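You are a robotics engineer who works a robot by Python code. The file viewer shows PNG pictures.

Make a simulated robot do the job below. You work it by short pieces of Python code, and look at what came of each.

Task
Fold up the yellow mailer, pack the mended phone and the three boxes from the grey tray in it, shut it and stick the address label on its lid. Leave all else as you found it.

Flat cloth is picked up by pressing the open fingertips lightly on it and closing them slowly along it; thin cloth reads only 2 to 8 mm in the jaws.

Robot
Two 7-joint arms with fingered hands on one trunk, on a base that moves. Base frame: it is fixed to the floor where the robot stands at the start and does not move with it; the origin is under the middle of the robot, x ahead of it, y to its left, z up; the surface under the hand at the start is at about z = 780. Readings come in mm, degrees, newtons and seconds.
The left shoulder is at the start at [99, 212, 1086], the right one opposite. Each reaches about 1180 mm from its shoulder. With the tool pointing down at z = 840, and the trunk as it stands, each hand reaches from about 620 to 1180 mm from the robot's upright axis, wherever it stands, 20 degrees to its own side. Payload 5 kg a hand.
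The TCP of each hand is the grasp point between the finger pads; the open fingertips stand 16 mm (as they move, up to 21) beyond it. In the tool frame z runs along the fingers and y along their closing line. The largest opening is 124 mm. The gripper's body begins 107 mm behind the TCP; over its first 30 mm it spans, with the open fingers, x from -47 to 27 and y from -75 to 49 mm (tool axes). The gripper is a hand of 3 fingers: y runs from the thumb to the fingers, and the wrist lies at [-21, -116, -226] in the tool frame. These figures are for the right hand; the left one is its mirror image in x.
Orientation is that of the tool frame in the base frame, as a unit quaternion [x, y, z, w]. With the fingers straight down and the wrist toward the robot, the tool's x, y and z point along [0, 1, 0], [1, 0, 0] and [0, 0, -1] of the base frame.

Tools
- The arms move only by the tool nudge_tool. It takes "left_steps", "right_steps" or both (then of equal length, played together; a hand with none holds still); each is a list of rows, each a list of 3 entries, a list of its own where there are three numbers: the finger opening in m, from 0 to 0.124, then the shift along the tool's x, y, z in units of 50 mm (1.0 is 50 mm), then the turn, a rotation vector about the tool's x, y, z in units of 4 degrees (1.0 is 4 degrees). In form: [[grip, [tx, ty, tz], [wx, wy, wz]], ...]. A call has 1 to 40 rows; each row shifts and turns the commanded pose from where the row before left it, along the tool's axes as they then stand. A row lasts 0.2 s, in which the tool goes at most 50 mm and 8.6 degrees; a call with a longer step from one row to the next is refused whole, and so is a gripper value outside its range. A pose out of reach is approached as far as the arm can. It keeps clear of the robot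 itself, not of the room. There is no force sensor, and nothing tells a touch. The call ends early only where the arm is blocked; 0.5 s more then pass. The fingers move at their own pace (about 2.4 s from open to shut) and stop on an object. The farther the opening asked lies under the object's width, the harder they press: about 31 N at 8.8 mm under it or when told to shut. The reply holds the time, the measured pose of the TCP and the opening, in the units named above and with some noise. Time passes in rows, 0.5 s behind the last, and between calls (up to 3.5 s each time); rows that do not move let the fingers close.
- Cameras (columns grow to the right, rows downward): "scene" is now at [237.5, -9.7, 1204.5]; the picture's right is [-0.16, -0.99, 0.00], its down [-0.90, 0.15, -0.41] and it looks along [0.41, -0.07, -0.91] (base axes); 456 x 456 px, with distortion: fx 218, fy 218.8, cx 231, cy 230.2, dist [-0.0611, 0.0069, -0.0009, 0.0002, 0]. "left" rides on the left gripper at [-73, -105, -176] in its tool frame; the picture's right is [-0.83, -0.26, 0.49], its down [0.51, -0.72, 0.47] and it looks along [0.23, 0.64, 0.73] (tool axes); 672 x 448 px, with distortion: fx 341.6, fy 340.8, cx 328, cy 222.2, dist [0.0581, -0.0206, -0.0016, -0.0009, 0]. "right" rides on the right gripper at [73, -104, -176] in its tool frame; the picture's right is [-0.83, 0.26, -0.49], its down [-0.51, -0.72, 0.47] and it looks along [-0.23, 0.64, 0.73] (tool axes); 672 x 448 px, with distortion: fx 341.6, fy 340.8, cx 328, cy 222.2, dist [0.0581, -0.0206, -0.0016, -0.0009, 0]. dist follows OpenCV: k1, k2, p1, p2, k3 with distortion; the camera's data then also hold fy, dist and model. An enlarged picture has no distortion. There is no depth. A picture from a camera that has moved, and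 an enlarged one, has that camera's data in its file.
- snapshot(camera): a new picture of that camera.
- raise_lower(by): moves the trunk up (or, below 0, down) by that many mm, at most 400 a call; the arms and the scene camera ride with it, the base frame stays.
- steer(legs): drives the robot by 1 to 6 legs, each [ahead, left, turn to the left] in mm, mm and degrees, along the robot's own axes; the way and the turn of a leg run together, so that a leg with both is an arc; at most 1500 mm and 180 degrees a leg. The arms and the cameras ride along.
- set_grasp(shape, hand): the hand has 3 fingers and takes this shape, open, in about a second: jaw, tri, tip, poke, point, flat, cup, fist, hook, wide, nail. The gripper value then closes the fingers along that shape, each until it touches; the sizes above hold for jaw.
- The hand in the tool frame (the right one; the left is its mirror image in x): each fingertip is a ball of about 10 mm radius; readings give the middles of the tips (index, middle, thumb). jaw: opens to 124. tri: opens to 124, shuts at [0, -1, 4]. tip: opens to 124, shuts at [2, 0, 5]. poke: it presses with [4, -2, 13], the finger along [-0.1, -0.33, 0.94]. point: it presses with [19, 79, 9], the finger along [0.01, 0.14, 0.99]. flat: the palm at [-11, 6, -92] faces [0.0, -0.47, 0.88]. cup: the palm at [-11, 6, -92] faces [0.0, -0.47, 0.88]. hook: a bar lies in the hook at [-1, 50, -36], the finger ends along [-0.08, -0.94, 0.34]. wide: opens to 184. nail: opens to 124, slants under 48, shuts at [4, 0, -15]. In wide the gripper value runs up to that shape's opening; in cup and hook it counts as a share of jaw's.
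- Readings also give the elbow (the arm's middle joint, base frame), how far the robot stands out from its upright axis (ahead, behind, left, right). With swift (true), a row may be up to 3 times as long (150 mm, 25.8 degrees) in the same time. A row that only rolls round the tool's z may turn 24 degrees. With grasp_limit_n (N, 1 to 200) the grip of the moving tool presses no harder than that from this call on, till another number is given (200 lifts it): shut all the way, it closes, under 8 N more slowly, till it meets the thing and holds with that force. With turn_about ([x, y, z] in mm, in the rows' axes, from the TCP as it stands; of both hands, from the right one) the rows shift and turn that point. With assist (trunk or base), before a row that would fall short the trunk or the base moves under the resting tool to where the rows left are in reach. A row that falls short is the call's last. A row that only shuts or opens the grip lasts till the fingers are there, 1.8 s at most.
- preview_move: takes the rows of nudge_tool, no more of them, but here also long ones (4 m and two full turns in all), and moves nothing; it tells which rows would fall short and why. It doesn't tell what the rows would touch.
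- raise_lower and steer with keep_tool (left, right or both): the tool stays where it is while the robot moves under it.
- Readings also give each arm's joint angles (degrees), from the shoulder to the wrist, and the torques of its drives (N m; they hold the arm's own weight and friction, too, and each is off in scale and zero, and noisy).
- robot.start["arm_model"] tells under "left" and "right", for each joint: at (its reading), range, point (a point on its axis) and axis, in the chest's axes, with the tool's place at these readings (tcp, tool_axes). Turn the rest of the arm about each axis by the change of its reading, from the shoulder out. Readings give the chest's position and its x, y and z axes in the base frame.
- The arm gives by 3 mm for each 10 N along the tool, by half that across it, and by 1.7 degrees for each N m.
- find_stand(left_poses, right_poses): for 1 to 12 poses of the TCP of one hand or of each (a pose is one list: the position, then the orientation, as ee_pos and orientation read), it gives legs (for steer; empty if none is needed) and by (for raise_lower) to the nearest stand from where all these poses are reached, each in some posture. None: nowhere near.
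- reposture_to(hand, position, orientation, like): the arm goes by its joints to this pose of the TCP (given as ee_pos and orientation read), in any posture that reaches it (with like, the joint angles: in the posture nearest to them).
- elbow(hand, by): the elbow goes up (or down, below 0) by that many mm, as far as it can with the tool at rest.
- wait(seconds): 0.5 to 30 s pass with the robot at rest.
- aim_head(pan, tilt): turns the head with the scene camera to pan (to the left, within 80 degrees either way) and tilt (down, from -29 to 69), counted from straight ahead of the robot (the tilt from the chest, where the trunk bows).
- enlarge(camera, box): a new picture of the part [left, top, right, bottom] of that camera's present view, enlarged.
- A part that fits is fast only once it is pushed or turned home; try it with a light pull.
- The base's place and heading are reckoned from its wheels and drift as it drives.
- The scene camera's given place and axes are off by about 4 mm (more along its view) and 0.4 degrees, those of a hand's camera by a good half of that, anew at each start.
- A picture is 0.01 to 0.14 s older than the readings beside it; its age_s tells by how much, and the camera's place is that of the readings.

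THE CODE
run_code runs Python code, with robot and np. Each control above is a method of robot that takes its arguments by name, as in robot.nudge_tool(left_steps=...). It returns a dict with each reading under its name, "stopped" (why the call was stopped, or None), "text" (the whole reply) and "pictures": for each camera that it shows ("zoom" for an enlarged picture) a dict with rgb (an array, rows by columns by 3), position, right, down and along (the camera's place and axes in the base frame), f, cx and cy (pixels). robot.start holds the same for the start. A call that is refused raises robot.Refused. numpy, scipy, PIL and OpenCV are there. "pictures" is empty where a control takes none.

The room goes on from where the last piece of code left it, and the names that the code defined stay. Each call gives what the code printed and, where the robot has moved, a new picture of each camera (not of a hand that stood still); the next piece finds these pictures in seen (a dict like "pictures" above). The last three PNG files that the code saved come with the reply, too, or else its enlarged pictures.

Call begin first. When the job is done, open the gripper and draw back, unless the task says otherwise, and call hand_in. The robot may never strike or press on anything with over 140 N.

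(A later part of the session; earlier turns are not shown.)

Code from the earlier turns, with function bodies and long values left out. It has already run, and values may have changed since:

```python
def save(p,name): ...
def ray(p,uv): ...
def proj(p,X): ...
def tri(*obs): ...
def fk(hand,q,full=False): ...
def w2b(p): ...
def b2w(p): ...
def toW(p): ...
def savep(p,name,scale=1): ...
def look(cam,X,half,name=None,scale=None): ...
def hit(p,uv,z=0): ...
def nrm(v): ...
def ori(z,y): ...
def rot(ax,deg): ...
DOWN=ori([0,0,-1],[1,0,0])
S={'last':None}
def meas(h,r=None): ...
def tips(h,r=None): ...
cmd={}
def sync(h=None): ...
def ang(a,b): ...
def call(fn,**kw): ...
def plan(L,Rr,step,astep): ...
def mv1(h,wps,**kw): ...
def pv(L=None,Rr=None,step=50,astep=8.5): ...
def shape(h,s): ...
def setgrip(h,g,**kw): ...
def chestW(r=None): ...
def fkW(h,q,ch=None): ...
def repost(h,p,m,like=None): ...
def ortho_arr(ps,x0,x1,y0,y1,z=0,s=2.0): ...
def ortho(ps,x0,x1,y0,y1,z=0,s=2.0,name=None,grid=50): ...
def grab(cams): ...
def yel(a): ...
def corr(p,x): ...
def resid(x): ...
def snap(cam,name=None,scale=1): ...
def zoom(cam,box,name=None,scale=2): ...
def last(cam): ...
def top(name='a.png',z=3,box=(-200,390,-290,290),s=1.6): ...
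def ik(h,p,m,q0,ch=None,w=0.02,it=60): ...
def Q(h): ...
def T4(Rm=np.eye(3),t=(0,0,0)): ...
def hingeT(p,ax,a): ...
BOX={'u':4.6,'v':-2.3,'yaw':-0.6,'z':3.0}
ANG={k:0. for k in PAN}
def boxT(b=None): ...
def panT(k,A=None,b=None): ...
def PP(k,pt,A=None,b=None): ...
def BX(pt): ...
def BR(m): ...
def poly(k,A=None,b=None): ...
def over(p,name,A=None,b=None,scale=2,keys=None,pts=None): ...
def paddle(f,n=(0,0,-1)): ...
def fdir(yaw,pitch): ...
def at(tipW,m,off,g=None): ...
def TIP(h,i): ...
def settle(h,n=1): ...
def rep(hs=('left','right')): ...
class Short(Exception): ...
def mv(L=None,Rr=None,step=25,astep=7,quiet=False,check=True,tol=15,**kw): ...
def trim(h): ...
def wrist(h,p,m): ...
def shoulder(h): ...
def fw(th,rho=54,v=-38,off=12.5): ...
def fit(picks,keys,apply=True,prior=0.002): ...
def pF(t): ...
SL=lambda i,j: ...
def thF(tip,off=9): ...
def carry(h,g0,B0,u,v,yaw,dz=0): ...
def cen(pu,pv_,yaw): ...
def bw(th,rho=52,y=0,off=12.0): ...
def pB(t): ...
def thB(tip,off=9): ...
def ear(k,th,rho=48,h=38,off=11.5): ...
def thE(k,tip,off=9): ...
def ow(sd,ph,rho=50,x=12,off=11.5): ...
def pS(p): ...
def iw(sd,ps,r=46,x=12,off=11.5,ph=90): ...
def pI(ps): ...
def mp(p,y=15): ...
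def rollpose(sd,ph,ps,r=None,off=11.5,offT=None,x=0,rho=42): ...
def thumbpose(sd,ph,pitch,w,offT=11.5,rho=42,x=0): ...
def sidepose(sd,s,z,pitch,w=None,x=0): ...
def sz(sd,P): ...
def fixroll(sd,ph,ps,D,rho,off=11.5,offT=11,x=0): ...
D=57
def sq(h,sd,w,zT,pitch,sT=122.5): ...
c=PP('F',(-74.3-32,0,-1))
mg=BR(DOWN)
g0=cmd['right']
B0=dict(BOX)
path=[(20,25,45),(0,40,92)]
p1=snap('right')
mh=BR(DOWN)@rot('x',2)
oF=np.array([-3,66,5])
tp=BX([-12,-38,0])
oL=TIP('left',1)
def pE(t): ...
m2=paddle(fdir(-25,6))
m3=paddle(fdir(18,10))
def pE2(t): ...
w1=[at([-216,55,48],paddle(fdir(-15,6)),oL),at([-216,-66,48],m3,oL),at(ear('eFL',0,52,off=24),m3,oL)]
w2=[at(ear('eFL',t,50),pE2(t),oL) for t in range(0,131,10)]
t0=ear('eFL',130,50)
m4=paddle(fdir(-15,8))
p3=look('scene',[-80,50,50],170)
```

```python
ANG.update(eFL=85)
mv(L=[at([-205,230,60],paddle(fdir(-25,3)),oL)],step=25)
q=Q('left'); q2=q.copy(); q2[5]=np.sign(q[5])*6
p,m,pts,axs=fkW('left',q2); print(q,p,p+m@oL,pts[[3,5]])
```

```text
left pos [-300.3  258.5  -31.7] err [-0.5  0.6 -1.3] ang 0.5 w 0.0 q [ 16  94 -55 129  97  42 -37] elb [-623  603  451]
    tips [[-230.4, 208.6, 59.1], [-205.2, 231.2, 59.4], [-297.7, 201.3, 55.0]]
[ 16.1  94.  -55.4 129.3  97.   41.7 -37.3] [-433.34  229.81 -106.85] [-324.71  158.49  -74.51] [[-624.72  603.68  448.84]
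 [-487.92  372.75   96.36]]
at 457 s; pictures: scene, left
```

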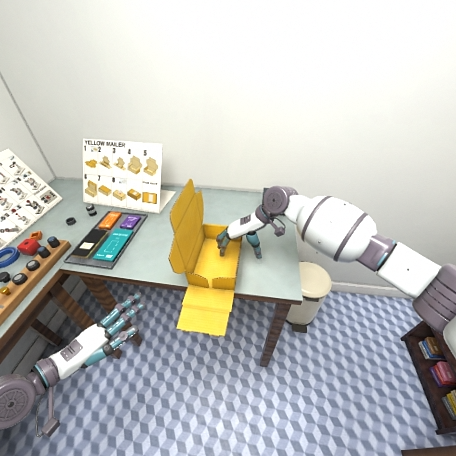

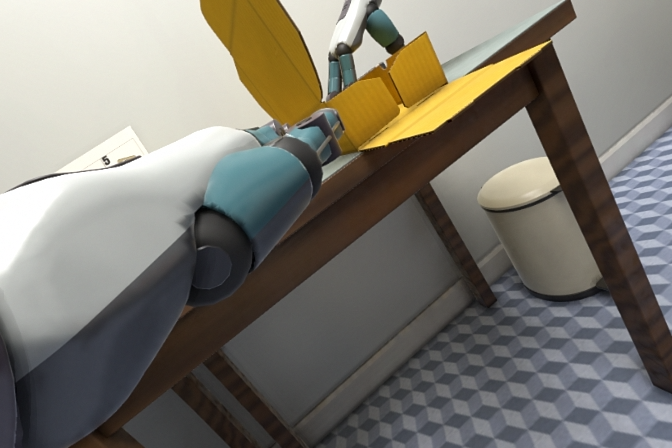

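```python
p,m=cmd['left']
for q0 in ([-12,33,0,136,30,-25,-6],[0,60,-30,130,-60,-20,90],[10,50,-40,130,-40,-50,80],[0,50,-20,130,120,20,-90]):
    q,e=ik('left',p,m,q0); P=fkW('left',q)[2]; print(q.round(0),round(e,2),P[3].round())
def jpath(h,qa,qb,n=9,off=None):
    for t in np.linspace(0,1,n):
        q=qa+(qb-qa)*t; p,m,P,_=fkW(h,q); print(round(t,2),p.round(),(p+m@off).round(),P[5].round(),P[3].round())
qb,_=ik('left',p,m,[0,60,-30,130,-60,-20,90]); jpath('left',Q('left'),qb,off=oL)
```

```text
[-32.  54.  16. 130.  39.   1.   4.] 0.01 [-865.  518.  280.]
[ -1.  95. -40. 130. -82. -44. 142.] 0.02 [-612.  603.  453.]
[  7.  94. -47. 130. -82. -43. 142.] 0.03 [-618.  603.  451.]
[ -4.  96. -37. 130.  98.  45. -38.] 0.02 [-608.  603.  455.]
0.0 [-300.  259.  -32.] [-205.  231.   58.] [-488.  373.   96.] [-625.  604.  449.]
0.12 [-353.  202.  -35.] [-255.  161.   46.] [-488.  373.   97.] [-623.  604.  450.]
0.25 [-412.  184.  -56.] [-310.  124.    7.] [-488.  372.   97.] [-622.  604.  450.]
0.38 [-453.  199.  -86.] [-350.  124.  -47.] [-489.  372.   97.] [-620.  603.  451.]
0.5 [-464.  234. -115.] [-357.  155.  -97.] [-489.  372.   97.] [-619.  603.  452.]
0.62 [-441.  271. -132.] [-328.  200. -118.] [-489.  371.   97.] [-617.  603.  452.]
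0.75 [-393.  294. -125.] [-276.  235.  -97.] [-489.  371.   97.] [-615.  603.  453.]
0.88 [-338.  290.  -91.] [-226.  246.  -33.] [-489.  370.   97.] [-614.  603.  453.]
1.0 [-300.  258.  -30.] [-205.  230.   60.] [-489.  370.   97.] [-612.  603.  453.]
at 457 s; pictures: none, as the robot has not moved
```

```python
qa=Q('left'); q1,_=ik('left',p,m,[-32,54,16,130,39,1,4]); jpath('left',qa,q1,n=5,off=oL)
for q0 in([-30,35,20,130,30,-25,0],[-25,25,20,130,30,-30,0]):
    q2,e=ik('left',p,m,q0,w=0.05); print(q2.round(),e)
jpath('left',q1,q2,n=5,off=oL)
```

```text
0.0 [-300.  259.  -32.] [-205.  231.   58.] [-488.  373.   96.] [-625.  604.  449.]
0.25 [-295.  159.  -19.] [-208.  132.   79.] [-463.  323.   78.] [-648.  598.  372.]
0.5 [-291.  125.   -8.] [-209.   99.   94.] [-453.  303.   74.] [-702.  581.  312.]
0.75 [-287.  158.  -14.] [-203.  130.   87.] [-459.  320.   80.] [-778.  554.  280.]
1.0 [-300.  258.  -30.] [-205.  230.   60.] [-489.  370.   97.] [-865.  518.  280.]
[-32.  54.  16. 130.  36.   1.   7.] 0.059199159707351776
[-32.  54.  16. 130.  36.   1.   7.] 0.07903630486905817
0.0 [-300.  258.  -30.] [-205.  230.   60.] [-489.  370.   97.] [-865.  518.  280.]
0.25 [-300.  258.  -30.] [-205.  230.   60.] [-489.  370.   97.] [-865.  518.  280.]
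0.5 [-300.  258.  -30.] [-205.  230.   60.] [-489.  370.   97.] [-865.  518.  280.]
0.75 [-300.  258.  -30.] [-205.  230.   60.] [-489.  370.   97.] [-865.  517.  280.]
1.0 [-300.  258.  -30.] [-205.  230.   60.] [-489.  370.   97.] [-865.  517.  280.]
at 457 s; pictures: none, as the robot has not moved
```

```python
r=call('elbow',hand='left',by=-170); rep(['left'])
r=call('elbow',hand='left',by=-150); rep(['left'])
```

```text
left pos [-298.7  257.3  -28.9] err [ 1.1 -0.5  1.5] ang 0.3 w 0.0 q [  81   94 -118  130   96   38  -38] elb [-652  603  433]
    tips [[-229.4, 207.4, 62.4], [-204.4, 230.1, 62.9], [-296.7, 199.9, 57.7]]
left pos [-298.8  258.8  -30. ] err [1.  1.  0.4] ang 0.3 w 0.0 q [  93   94 -128  130   96   36  -39] elb [-662  604  427]
    tips [[-229.1, 208.7, 60.9], [-204.0, 231.4, 61.2], [-296.4, 201.4, 56.5]]
at 463 s; pictures: scene
```

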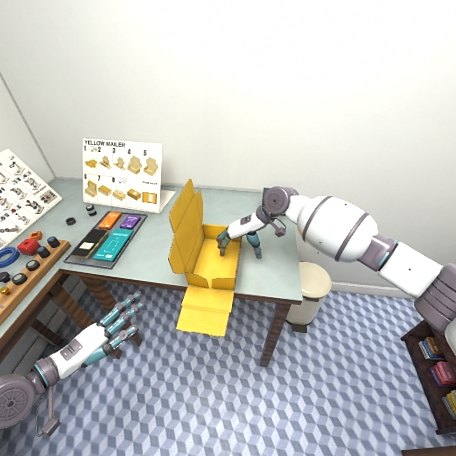

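```python
mv(L=[at([-190,300,150],paddle(fdir(-35,0)),oL),at([-130,380,280],paddle(fdir(-35,10)),oL)],step=25)
qa=Q('left'); pt=np.array([-130,380,300.]); mt=rot('z',-25)@DOWN
qb,e=ik('left',pt,mt,[80,70,-45,130,70,-90,40]); print(qb.round(),e)
jpath('left',qa,qb,off=oL)
```

```text
left pos [-225.1  431.7  202.5] err [1.8 1.9 0.3] ang 0.3 w 0.0 q [ 57 118 -64 120  24  28  57] elb [-728  559  627]
    tips [[-157.2, 364.1, 282.7], [-128.6, 382.1, 281.8], [-224.9, 368.6, 285.0]]
[ 84.  94. -47. 118.  96. -60.   0.] 0.015717528560383554
0.0 [-226.  432.  203.] [-130.  381.  281.] [-379.  566.  356.] [-728.  561.  628.]
0.12 [-171.  450.  220.] [-75. 409. 303.] [-353.  553.  365.] [-726.  571.  604.]
0.25 [-131.  466.  235.] [-32. 435. 320.] [-328.  539.  379.] [-720.  579.  581.]
0.38 [-104.  476.  246.] [ -1. 453. 328.] [-304.  524.  396.] [-712.  586.  559.]
0.5 [-90. 477. 254.] [ 20. 460. 330.] [-283.  510.  416.] [-701.  592.  537.]
0.62 [-86. 466. 261.] [ 30. 452. 326.] [-264.  494.  440.] [-688.  597.  518.]
0.75 [-92. 444. 269.] [ 31. 428. 321.] [-248.  479.  466.] [-673.  600.  500.]
0.88 [-106.  414.  281.] [ 20. 388. 319.] [-235.  464.  495.] [-656.  602.  484.]
1.0 [-130.  380.  300.] [ -5. 338. 323.] [-226.  448.  526.] [-637.  603.  471.]
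at 467 s; pictures: scene, left
```

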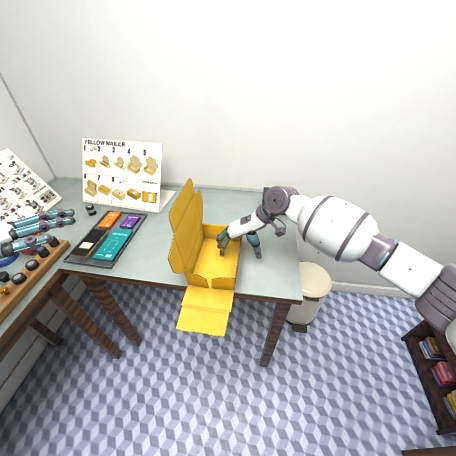

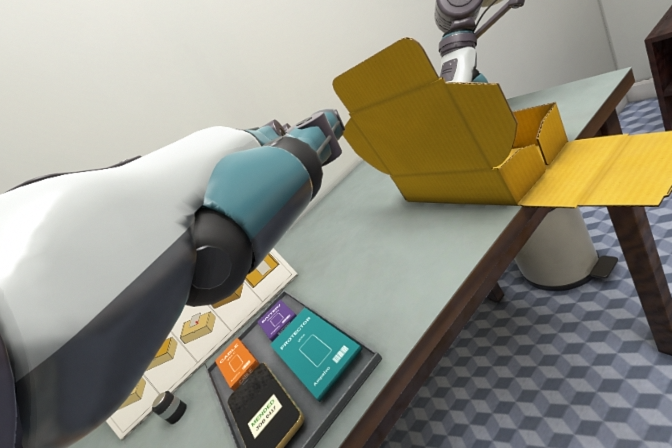

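```python
pt,mt,_=at([-110,340,270],paddle(fdir(-30,30)),oL)
for q0 in([40,50,0,130,60,-70,10],[45,55,-10,130,50,-75,20]):
    qb,e=ik('left',pt,mt,q0,w=0.2); print(qb.round(),e)
jpath('left',Q('left'),qb,off=oL)
repost('left',pt,mt,like=qb)
```

```text
[ 21.  48.  41. 128.  80. -95. -15.] 0.7707102462284492
[ 23.  46.  41. 128.  78. -97. -15.] 1.0442403167605563
0.0 [-226.  432.  203.] [-130.  381.  281.] [-379.  566.  356.] [-728.  561.  628.]
0.12 [-130.  386.  212.] [-41. 333. 297.] [-305.  502.  356.] [-680.  585.  576.]
0.25 [-64. 345. 230.] [ 23. 293. 318.] [-255.  442.  367.] [-642.  599.  516.]
0.38 [-27. 317. 250.] [ 62. 269. 338.] [-226.  396.  388.] [-613.  603.  451.]
0.5 [-19. 306. 267.] [ 77. 263. 350.] [-216.  371.  414.] [-596.  597.  384.]
0.62 [-37. 312. 275.] [ 67. 272. 349.] [-222.  371.  439.] [-591.  582.  315.]
0.75 [-79. 332. 272.] [ 33. 292. 334.] [-244.  392.  456.] [-598.  558.  249.]
0.88 [-143.  360.  258.] [-25. 317. 307.] [-281.  431.  460.] [-617.  526.  186.]
1.0 [-228.  391.  234.] [-109.  340.  270.] [-336.  477.  447.] [-645.  485.  131.]
left pos [-226.9  391.3  233.5] err [ 1.4  0.  -0.3] ang 0.3 w 0.0 q [ -6  63  52 128  89 -72 -12] elb [-735  564  275]
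    tips [[-133.9, 319.6, 276.4], [-108.1, 340.8, 271.0], [-198.0, 315.5, 298.3]]
at 472 s; pictures: scene, left
```

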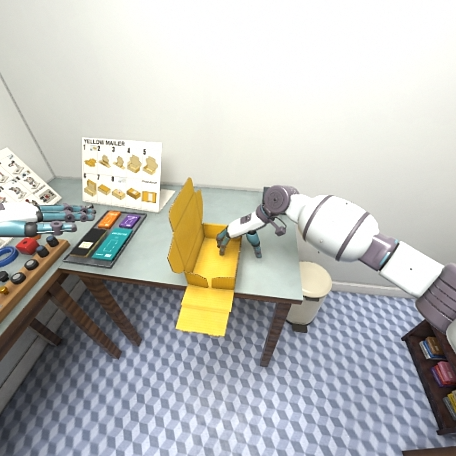

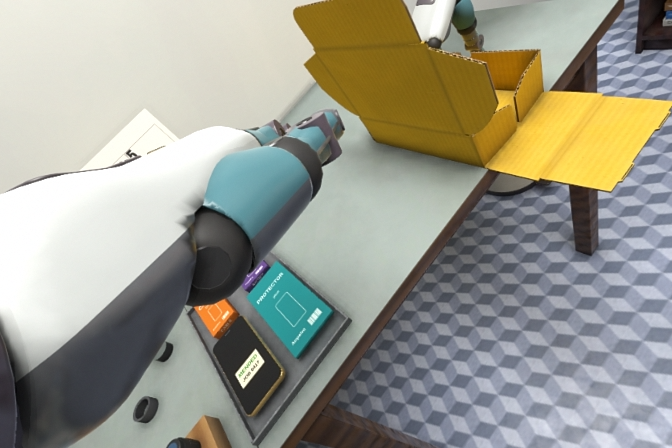

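```python
def pS(p): return paddle(fdir(BOX['yaw']-90-5,p))
mv(L=[at([-150,290,150],paddle(fdir(-25,15)),oL),at([-180,235,45],pS(5),oL),at([-180,230,-30],pS(-8),oL)],step=20)
mv(L=[at(ow('L',0,off=30),pS(-8),oL)],step=20); trim('left')
mv(L=[at(ow('L',t),pS(np.interp(t,[0,40,90],[-8,-4,5])),oL) for t in range(0,91,10)],step=8)
p3=look('scene',[-100,40,50],170); over(p3,'a.png',{'oL':90})
p1=snap('right'); over(p1,'b.png',{'oL':90},scale=1.5)
```

```text
left pos [-259.7  223.8 -137.6] err [ 0.1  0.2 -0.2] ang 0.2 w 0.0 q [-13  24   3 117  47   7 -26] elb [-909  324   95]
    tips [[-196.4, 201.0, -32.3], [-180.5, 230.7, -29.2], [-255.5, 171.7, -47.8]]
left pos [-243.7   46.5 -132. ] err [ 0.8 -0.4  0.9] ang 0.2 w 0.0 q [ -9   1  -4 120  34  -2 -37] elb [-908  129   44]
    tips [[-180.4, 23.7, -26.7], [-164.5, 53.4, -23.6], [-239.6, -5.6, -42.2]]
left pos [-245.2   46.8 -133.5] err [-0.6 -0.1 -0.6] ang 0.2 w 0.0 q [-10   1  -5 120  34  -2 -37] elb [-908  129   49]
    tips [[-182.1, 24.1, -28.0], [-166.2, 53.8, -25.0], [-241.2, -5.2, -43.7]]
left pos [-230.2   48.1  -33.3] err [-2.1 -0.4 -0.8] ang 0.5 w 0.0 q [ -1  20 -16 137 -20 -40  31] elb [-835  278   32]
    tips [[-145.6, 22.6, 55.1], [-129.1, 52.1, 55.3], [-207.0, -6.1, 52.2]]
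at 487 s; pictures: scene, left, a.png, b.png
```

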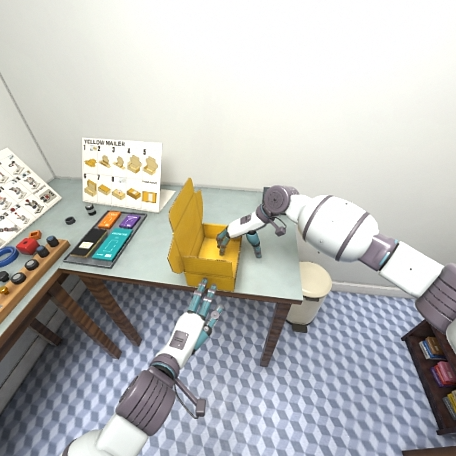

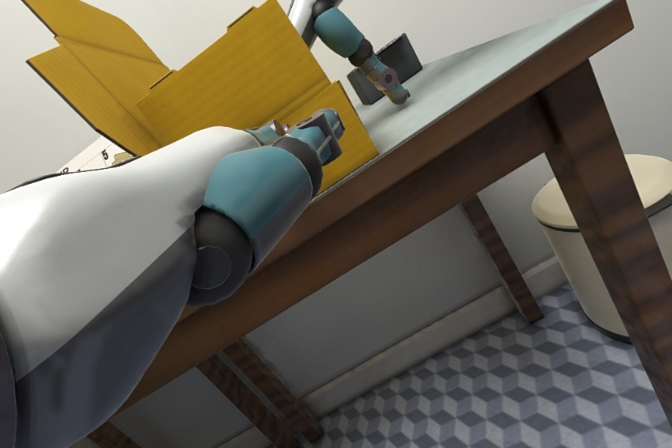

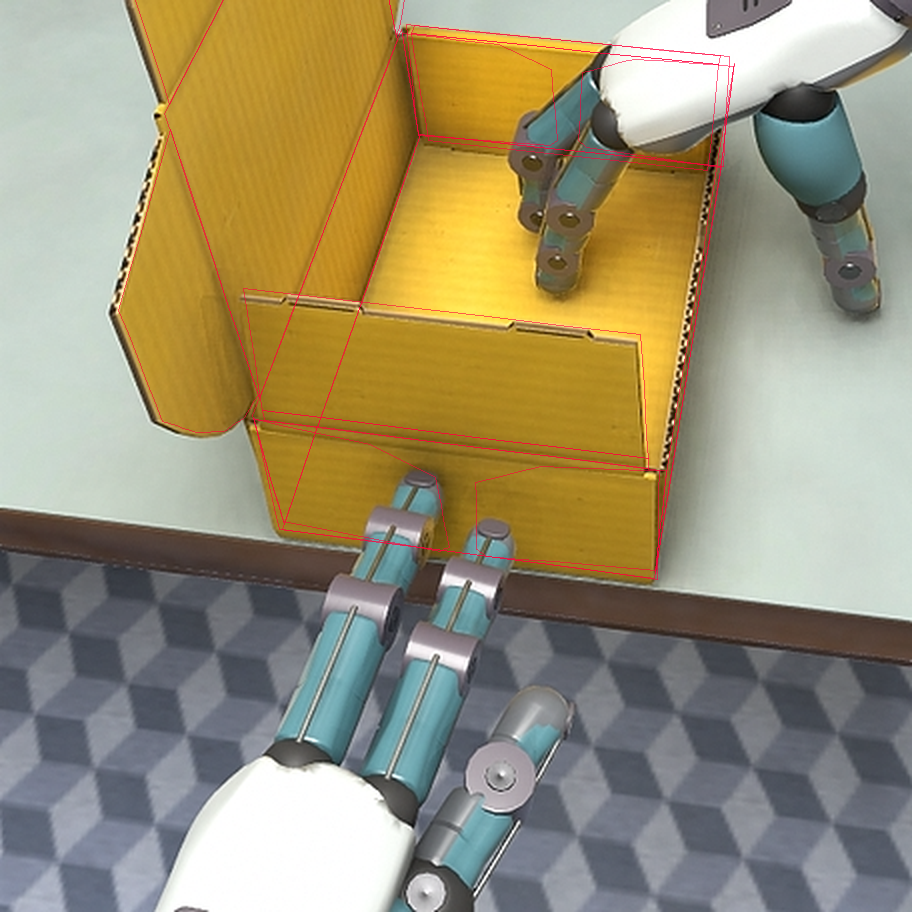

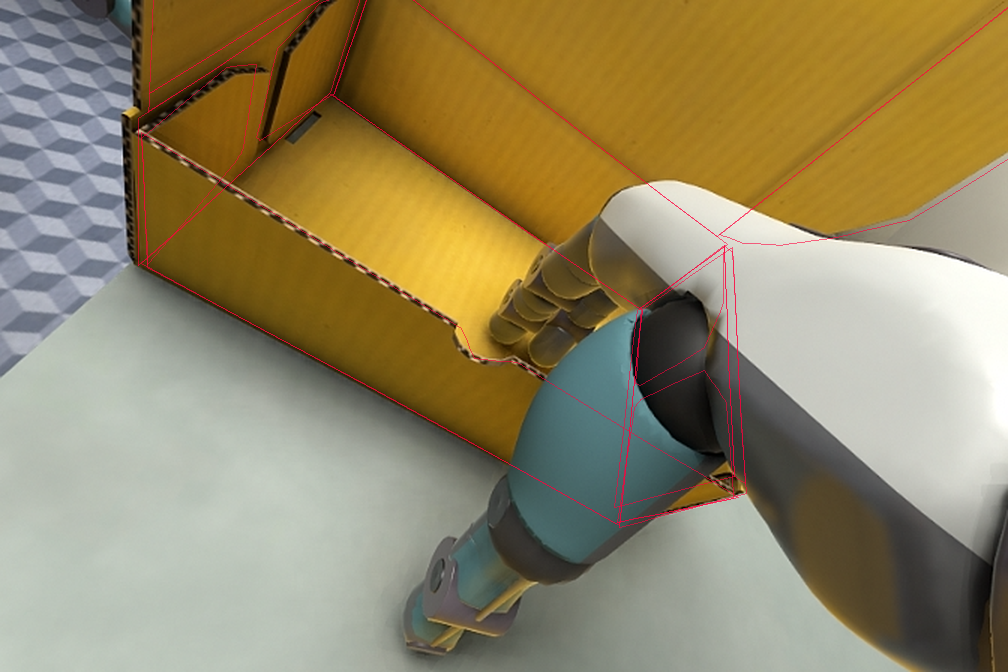

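```python
BOX['u']=-1.2; BOX['v']=38.8
def pI(ps): return pS(np.interp(ps,[0,45,110,140],[-6,4,27,52]))
mv(L=[at(iw('L',0,off=14),pI(0),oL)],step=8,quiet=True)
mv(L=[at(iw('L',t),pI(t),oL) for t in range(10,111,10)],step=8)
p1=snap('right'); over(p1,'a.png',{'oL':90,'sL':88,'iL':15},scale=1.5)
mv(L=[at(iw('L',t,r=44),pI(t),oL) for t in (120,130,140)],step=6,astep=4)
p1=snap('right'); over(p1,'b.png',{'oL':90,'sL':90,'iL':42},scale=1.5)
w=[at(iw('L',t,r=44,off=13),mp(p_,-10),oL) for t,p_ in ((125,48),(110,46),(90,46),(70,46))]+[at([-80,55,150],mp(50,-20),oL),at([-80,55,175],mp(55,-22),oL)]
mv(L=w,step=10,astep=6); call('wait',seconds=1)
p1=snap('right'); over(p1,'c.png',{'oL':65,'sL':65,'iL':20},scale=1.5)
```

```text
left pos [-190.1   50.4   25.2] err [-0.4 -0.2 -1.7] ang 0.7 w 0.0 q [ 23  23 -18 141   4 -84  24] elb [-650  298   -3]
    tips [[-78.9, 22.7, 75.2], [-64.5, 52.0, 68.1], [-137.1, -6.7, 94.0]]
left pos [-205.7   51.    62.2] err [ 0.3 -0.4 -0.4] ang 1.0 w 0.0 q [  45   29  -25  135   28 -114   37] elb [-491  341   46]
    tips [[-86.0, 21.0, 59.6], [-72.2, 51.7, 50.7], [-129.8, -9.0, 100.0]]
left pos [-209.5   91.   196.1] err [-2.1  0.5 -0.2] ang 0.4 w 0.0 q [  76   52  -41  136   68 -104   44] elb [-395  486  255]
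    tips [[-102.1, 28.8, 186.5], [-81.9, 55.4, 176.0], [-150.9, 11.6, 228.4]]
at 499 s; pictures: scene, left, a.png, b.png, c.png
```

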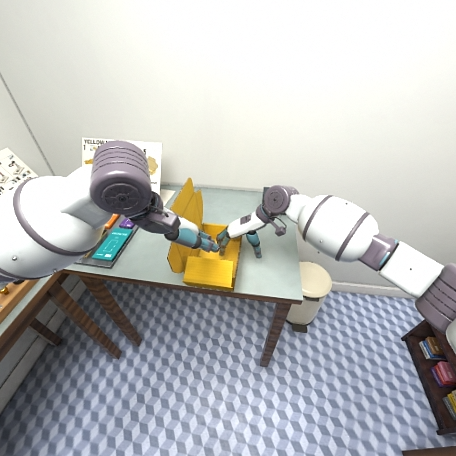

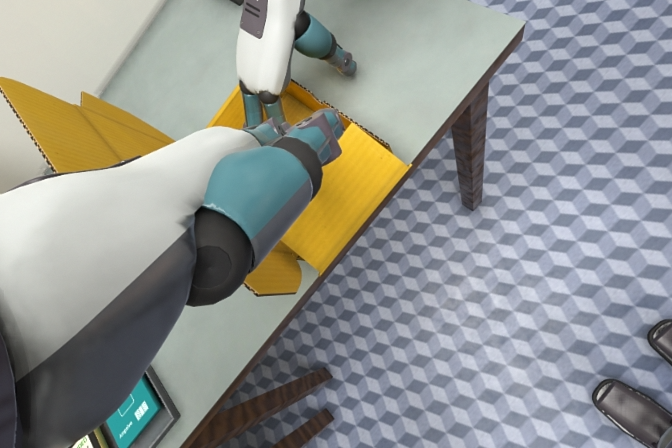

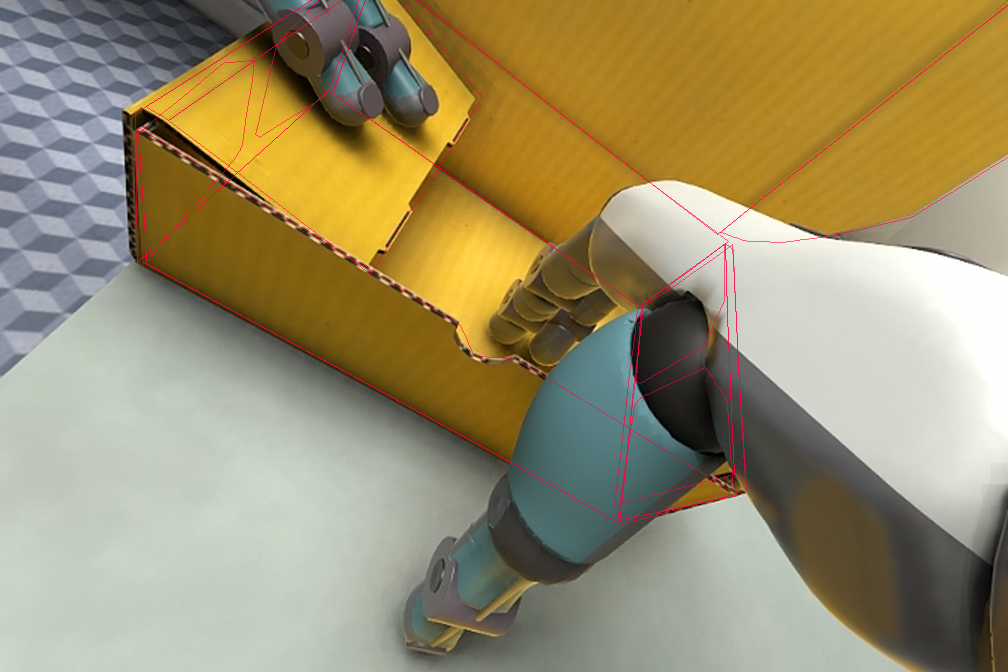

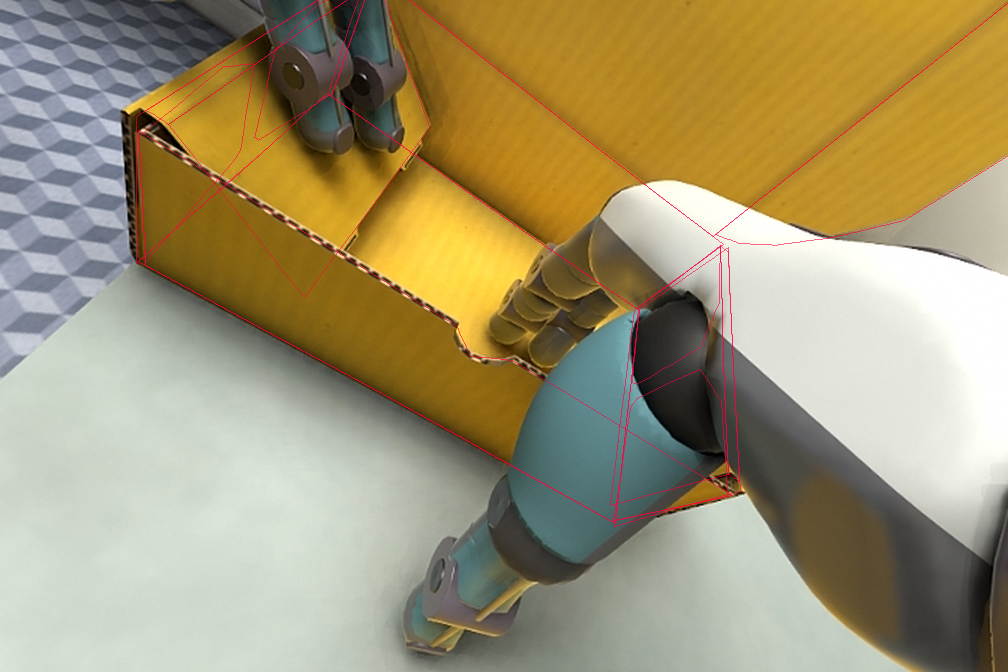

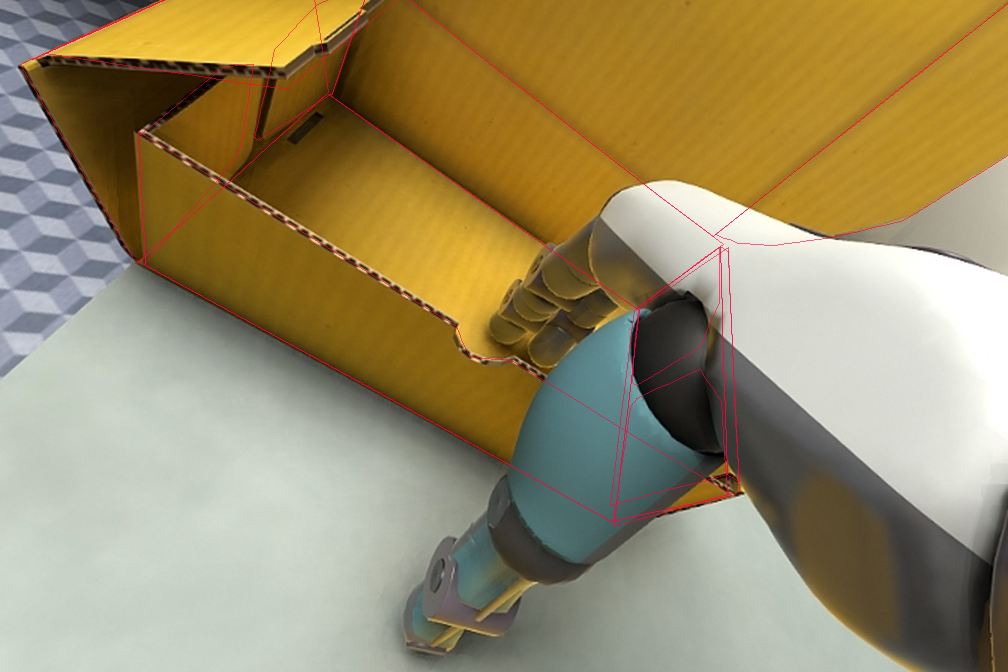

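```python
shape('left','jaw')
b=thumbpose('L',65,8,120,offT=45)
mv(L=[(b[0]+[0,0,110],b[1],115),sidepose('L',128,108,24,110),sidepose('L',140,98,40,110),sidepose('L',160,96,54,110)],step=15)
mv(L=[(None,None,36)],quiet=True); call('wait',seconds=1); trim('left'); print(S['last']['left_fingertips'])
seq=[(65,83,55,16,15),(72,88,54,12,10),(80,98,53,11.5,9),(89,110,51,11,8.5)]
ws=[fixroll('L',a,b,D,c,d,e) for a,b,c,d,e in seq]; print([x[1] for x in ws])
mv(L=[x[0] for x in ws],step=6,astep=4); print(sz('L',tips('left')))
p1=snap('right'); over(p1,'a.png',{'oL':89,'sL':88,'iL':22},scale=1.5)
```

```text
left jaw 116.4 [[-9.3, 70.2, 4.4], [14.9, 74.9, 5.3], [-10.3, -63.3, 5.2]]
left pos [-162.3   41.1   99.7] err [-1.1 -0.7 -0.8] ang 0.3 w 112.9 q [ 44  54 -66 139 -56 -74  88] elb [-548  489  151]
    tips [[-120.0, 30.6, 149.4], [-120.7, 54.6, 148.9], [-198.4, 41.8, 44.0]]
left pos [-161.6   43.4   99.1] err [-0.4  1.6 -1.4] ang 0.4 w 34.4 q [ 44  54 -66 139 -56 -74  88] elb [-548  492  150]
    tips [[-141.4, 34.4, 118.2], [-140.9, 59.4, 119.8], [-175.3, 44.1, 73.5]]
[[-8.6, 27.4, 5.2], [16.3, 28.8, 4.2], [0.6, -28.8, 4.0]]
[(25.5, 65), (32.5, 51), (35.0, 36), (38.5, 18)]
left pos [-98.1  41.2  68.5] err [1.7 0.6 0.2] ang 0.5 w 35.7 q [ 62  50 -58 135   4 -80  69] elb [-451  473  180]
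    tips [[-70.6, 32.1, 72.1], [-70.7, 56.0, 71.8], [-126.4, 41.8, 55.9]]
[[-8.0, 69.3, 67.7], [15.9, 69.8, 67.3], [0.6, 125.2, 51.5]]
at 513 s; pictures: scene, left, a.png
```

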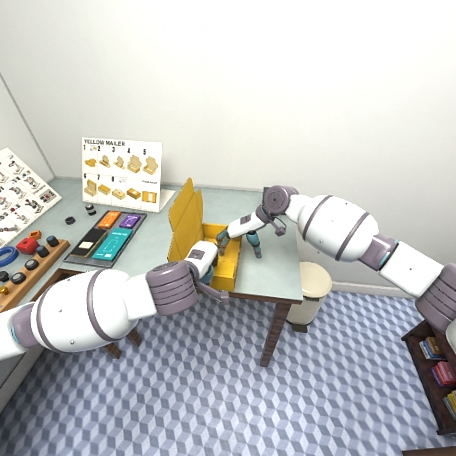

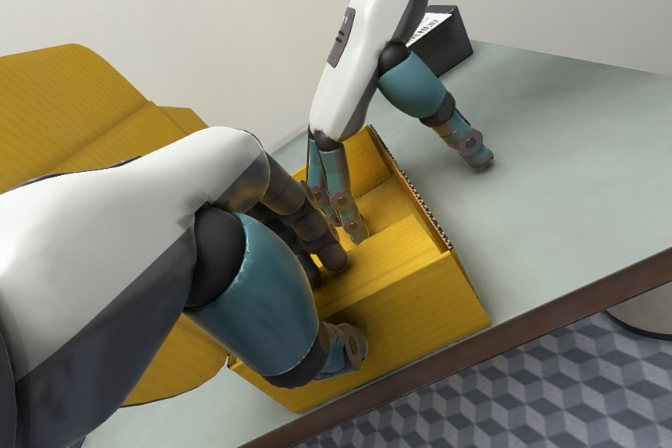

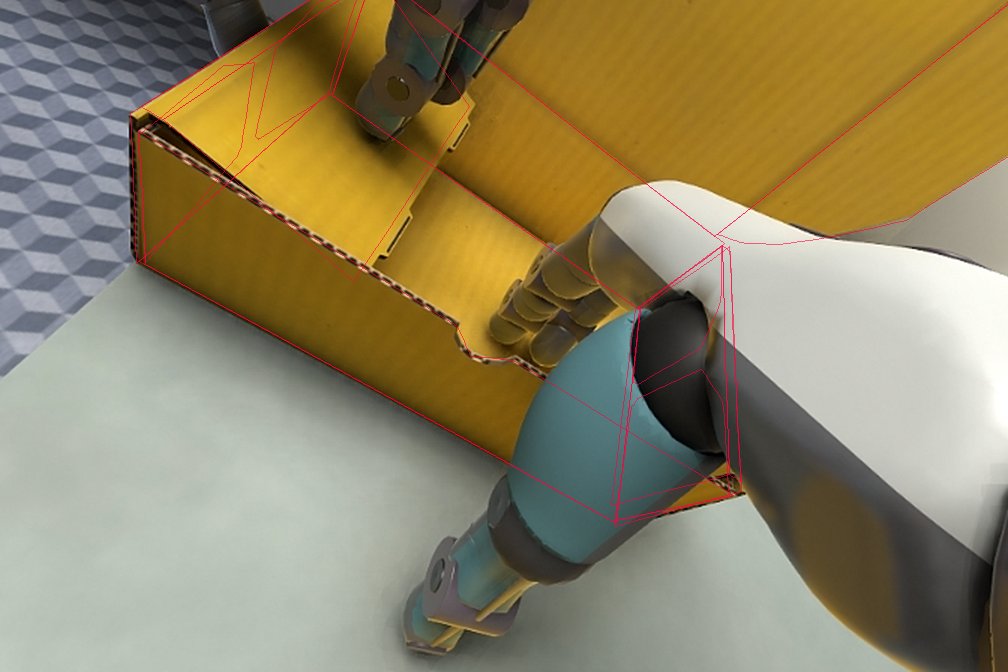

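```python
seq=[(90,120,49,11,9.5),(90,130,46,11,9.5),(90,139,42,11,9.5)]
ws=[fixroll('L',a,b,D,c,d,e) for a,b,c,d,e in seq]; print([x[1] for x in ws])
mv(L=[x[0] for x in ws],step=4,astep=3); print(sz('L',tips('left')))
p1=snap('right'); over(p1,'a.png',{'oL':90,'sL':90,'iL':49},scale=1.5)
sq('left','L',30,39,-7,124.5); sq('left','L',24,36,-7,124.5); sq('left','L',18,34,-7,124.5); sq('left','L',12,34,-6,124.5); sq('left','L',6,34,-5,124)
p1=look('right',BX([20,100,20]),60,'b.png')
```

```text
[(40.25, 11), (44.75, 4), (50.25, -3)]
left pos [-97.   41.1  51.3] err [-0.   0.5  1.7] ang 0.6 w 35.9 q [ 68  46 -55 127  30 -88  62] elb [-403  448  189]
    tips [[-70.1, 31.8, 44.9], [-68.6, 54.1, 45.2], [-125.1, 42.0, 48.9]]
[[-8.3, 68.8, 40.5], [14.1, 67.7, 40.8], [0.9, 123.9, 44.4]]
30 29.4 [[-7.7, 77.3, 33.2], [16.5, 74.0, 33.3], [0.6, 125.3, 41.6]] [-0.5  0.3  1.1]
24 25.3 [[-8.6, 85.7, 33.1], [16.4, 82.1, 33.4], [0.9, 123.8, 38.6]] [-1.1  0.6  1.6]
18 21.8 [[-7.1, 87.3, 31.8], [15.1, 86.3, 32.9], [1.1, 124.6, 36.6]] [-0.1  0.5  2.6]
12 19.3 [[-8.7, 92.1, 32.9], [14.7, 90.6, 33.4], [0.2, 125.1, 37.6]] [0.5 0.2 1.8]
6 18.3 [[-7.9, 92.6, 33.6], [16.2, 92.2, 34.9], [-0.1, 123.5, 38.0]] [1.6 0.1 2.2]
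at 523 s; pictures: scene, left, a.png, b.png
```

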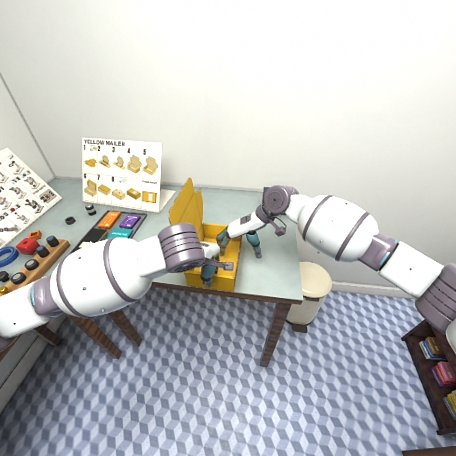

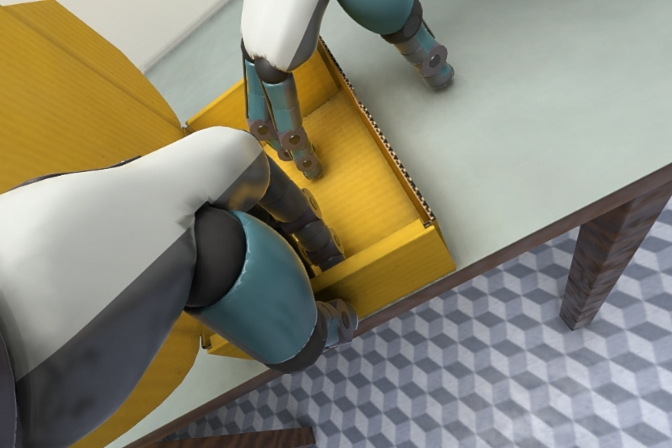

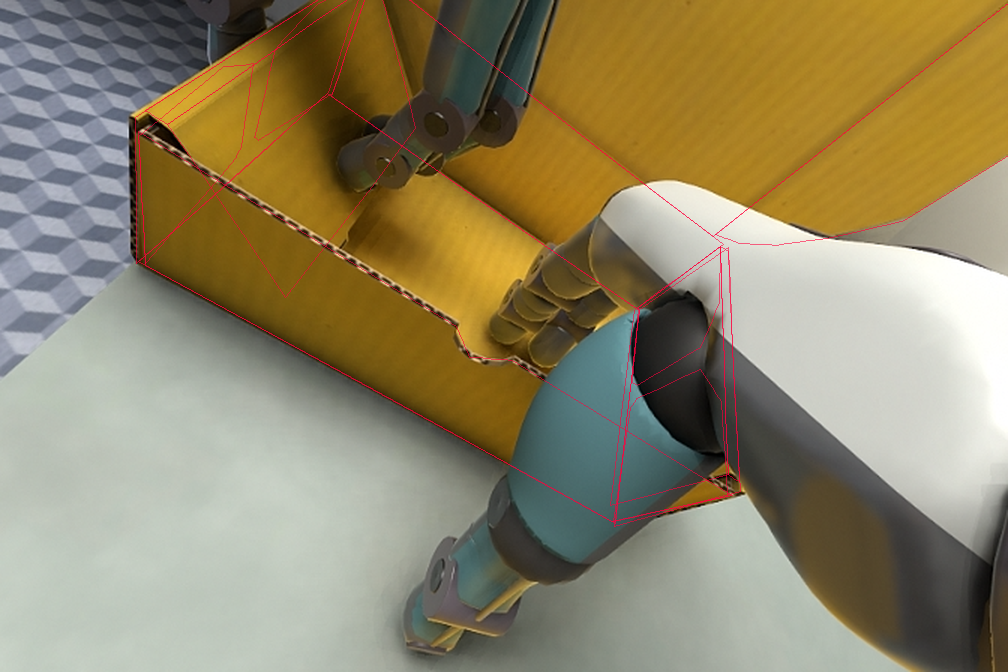

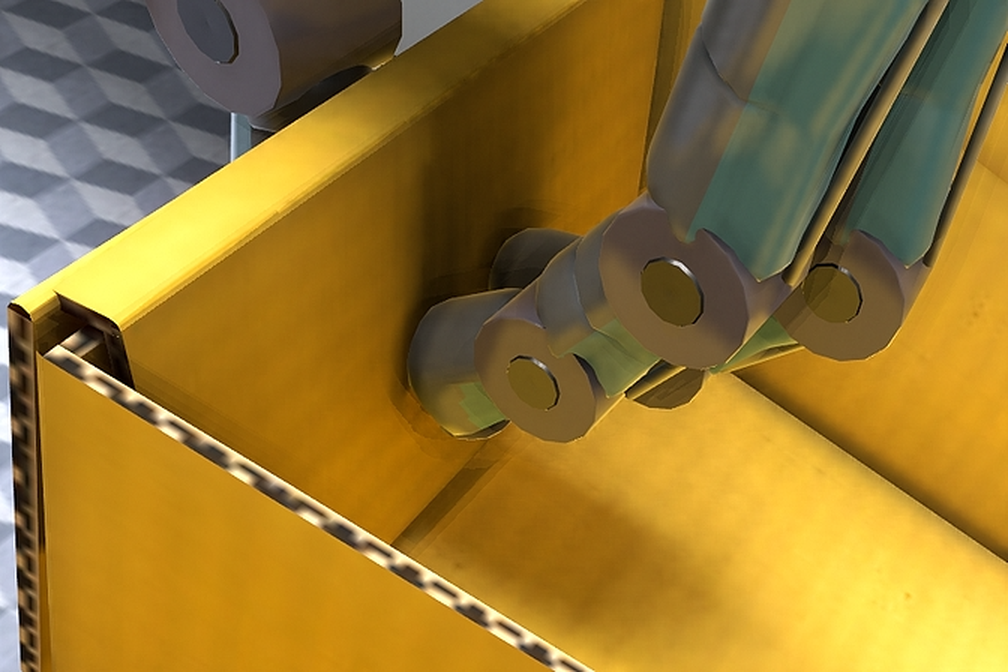

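```python
p0,m0=cmd['left']
mv(L=[(p0,m0,0)],quiet=True)
for i in range(3):
    call('wait',seconds=1); print(S['last']['left_grip_width'],sz('L',tips('left')),(meas('left')[0]-cmd['left'][0]).round(1))
p1=look('right',BX([20,100,20]),60,'b.png')
```

```text
10.0 [[-8.8, 98.4, 33.0], [15.8, 99.1, 35.2], [1.1, 123.4, 38.4]] [-0.2  0.2  1.8]
10.6 [[-8.7, 98.3, 32.8], [15.9, 99.1, 34.9], [1.2, 123.3, 38.2]] [-0.2  0.4  1.6]
10.6 [[-7.0, 99.2, 33.0], [15.4, 98.7, 35.1], [1.2, 123.3, 38.2]] [-0.2  0.4  1.6]
at 528 s; pictures: scene, left, b.png
```

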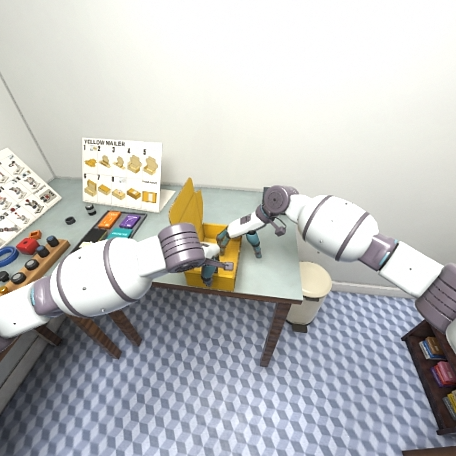

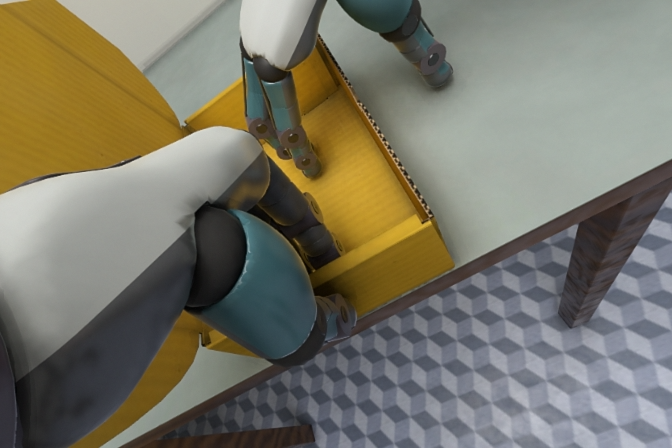

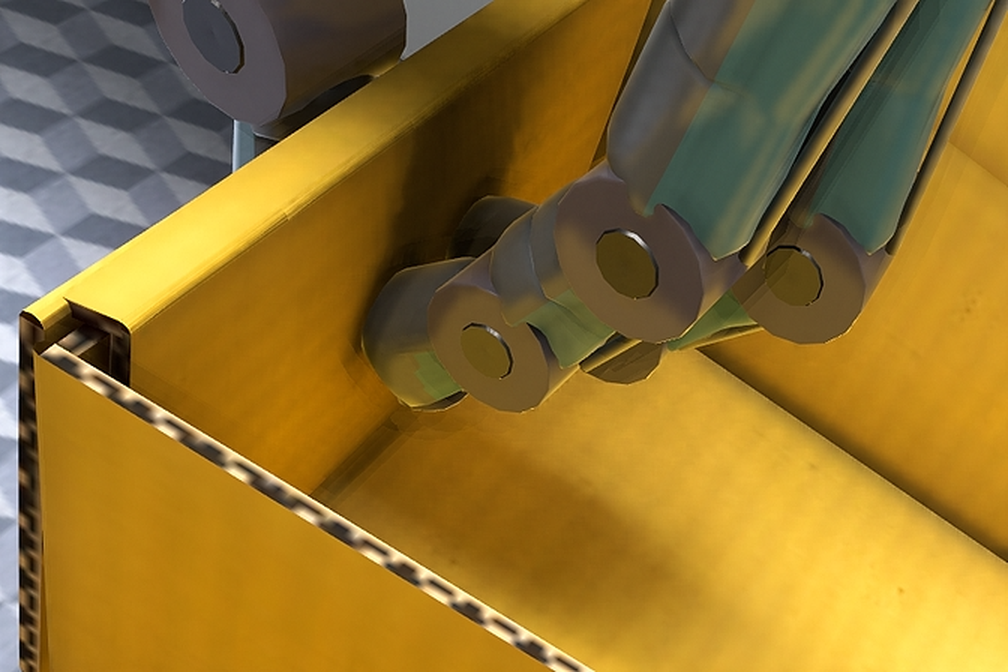

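```python
mv(L=[sidepose('L',113.5,36,-2,0)],step=2,quiet=True); call('wait',seconds=0.7)
print(S['last']['left_grip_width'],sz('L',tips('left')),(meas('left')[0]-cmd['left'][0]).round(1))
mv(L=[sidepose('L',111,36,-2,30)],step=5,quiet=True); mv(L=[(None,None,44)],quiet=True); call('wait',seconds=0.5)
mv(L=[sidepose('L',112,125,2,44)],step=12)
ANG.update(oL=90,sL=90,iL=90,eFL=90,eBL=90)
call('wait',seconds=1)
p2=look('right',BX([30,108,10]),45,'a.png')
p1=snap('right'); over(p1,'b.png',scale=1.5)
p2=look('left',BX([0,-108,10]),70,'c.png')
```

```text
10.5 [[-6.1, 99.3, 34.3], [16.3, 98.9, 36.4], [2.1, 123.7, 38.1]] [2.5 1.2 3. ]
left pos [-111.1   42.2  128.4] err [ 2.   1.3 -1.1] ang 0.4 w 44.3 q [ 72  48 -52 134  31 -94  64] elb [-391  457  211]
    tips [[-80.6, 34.0, 124.1], [-79.3, 57.2, 124.6], [-144.3, 43.3, 124.3]]
at 535 s; pictures: scene, left, a.png, b.png, c.png
```

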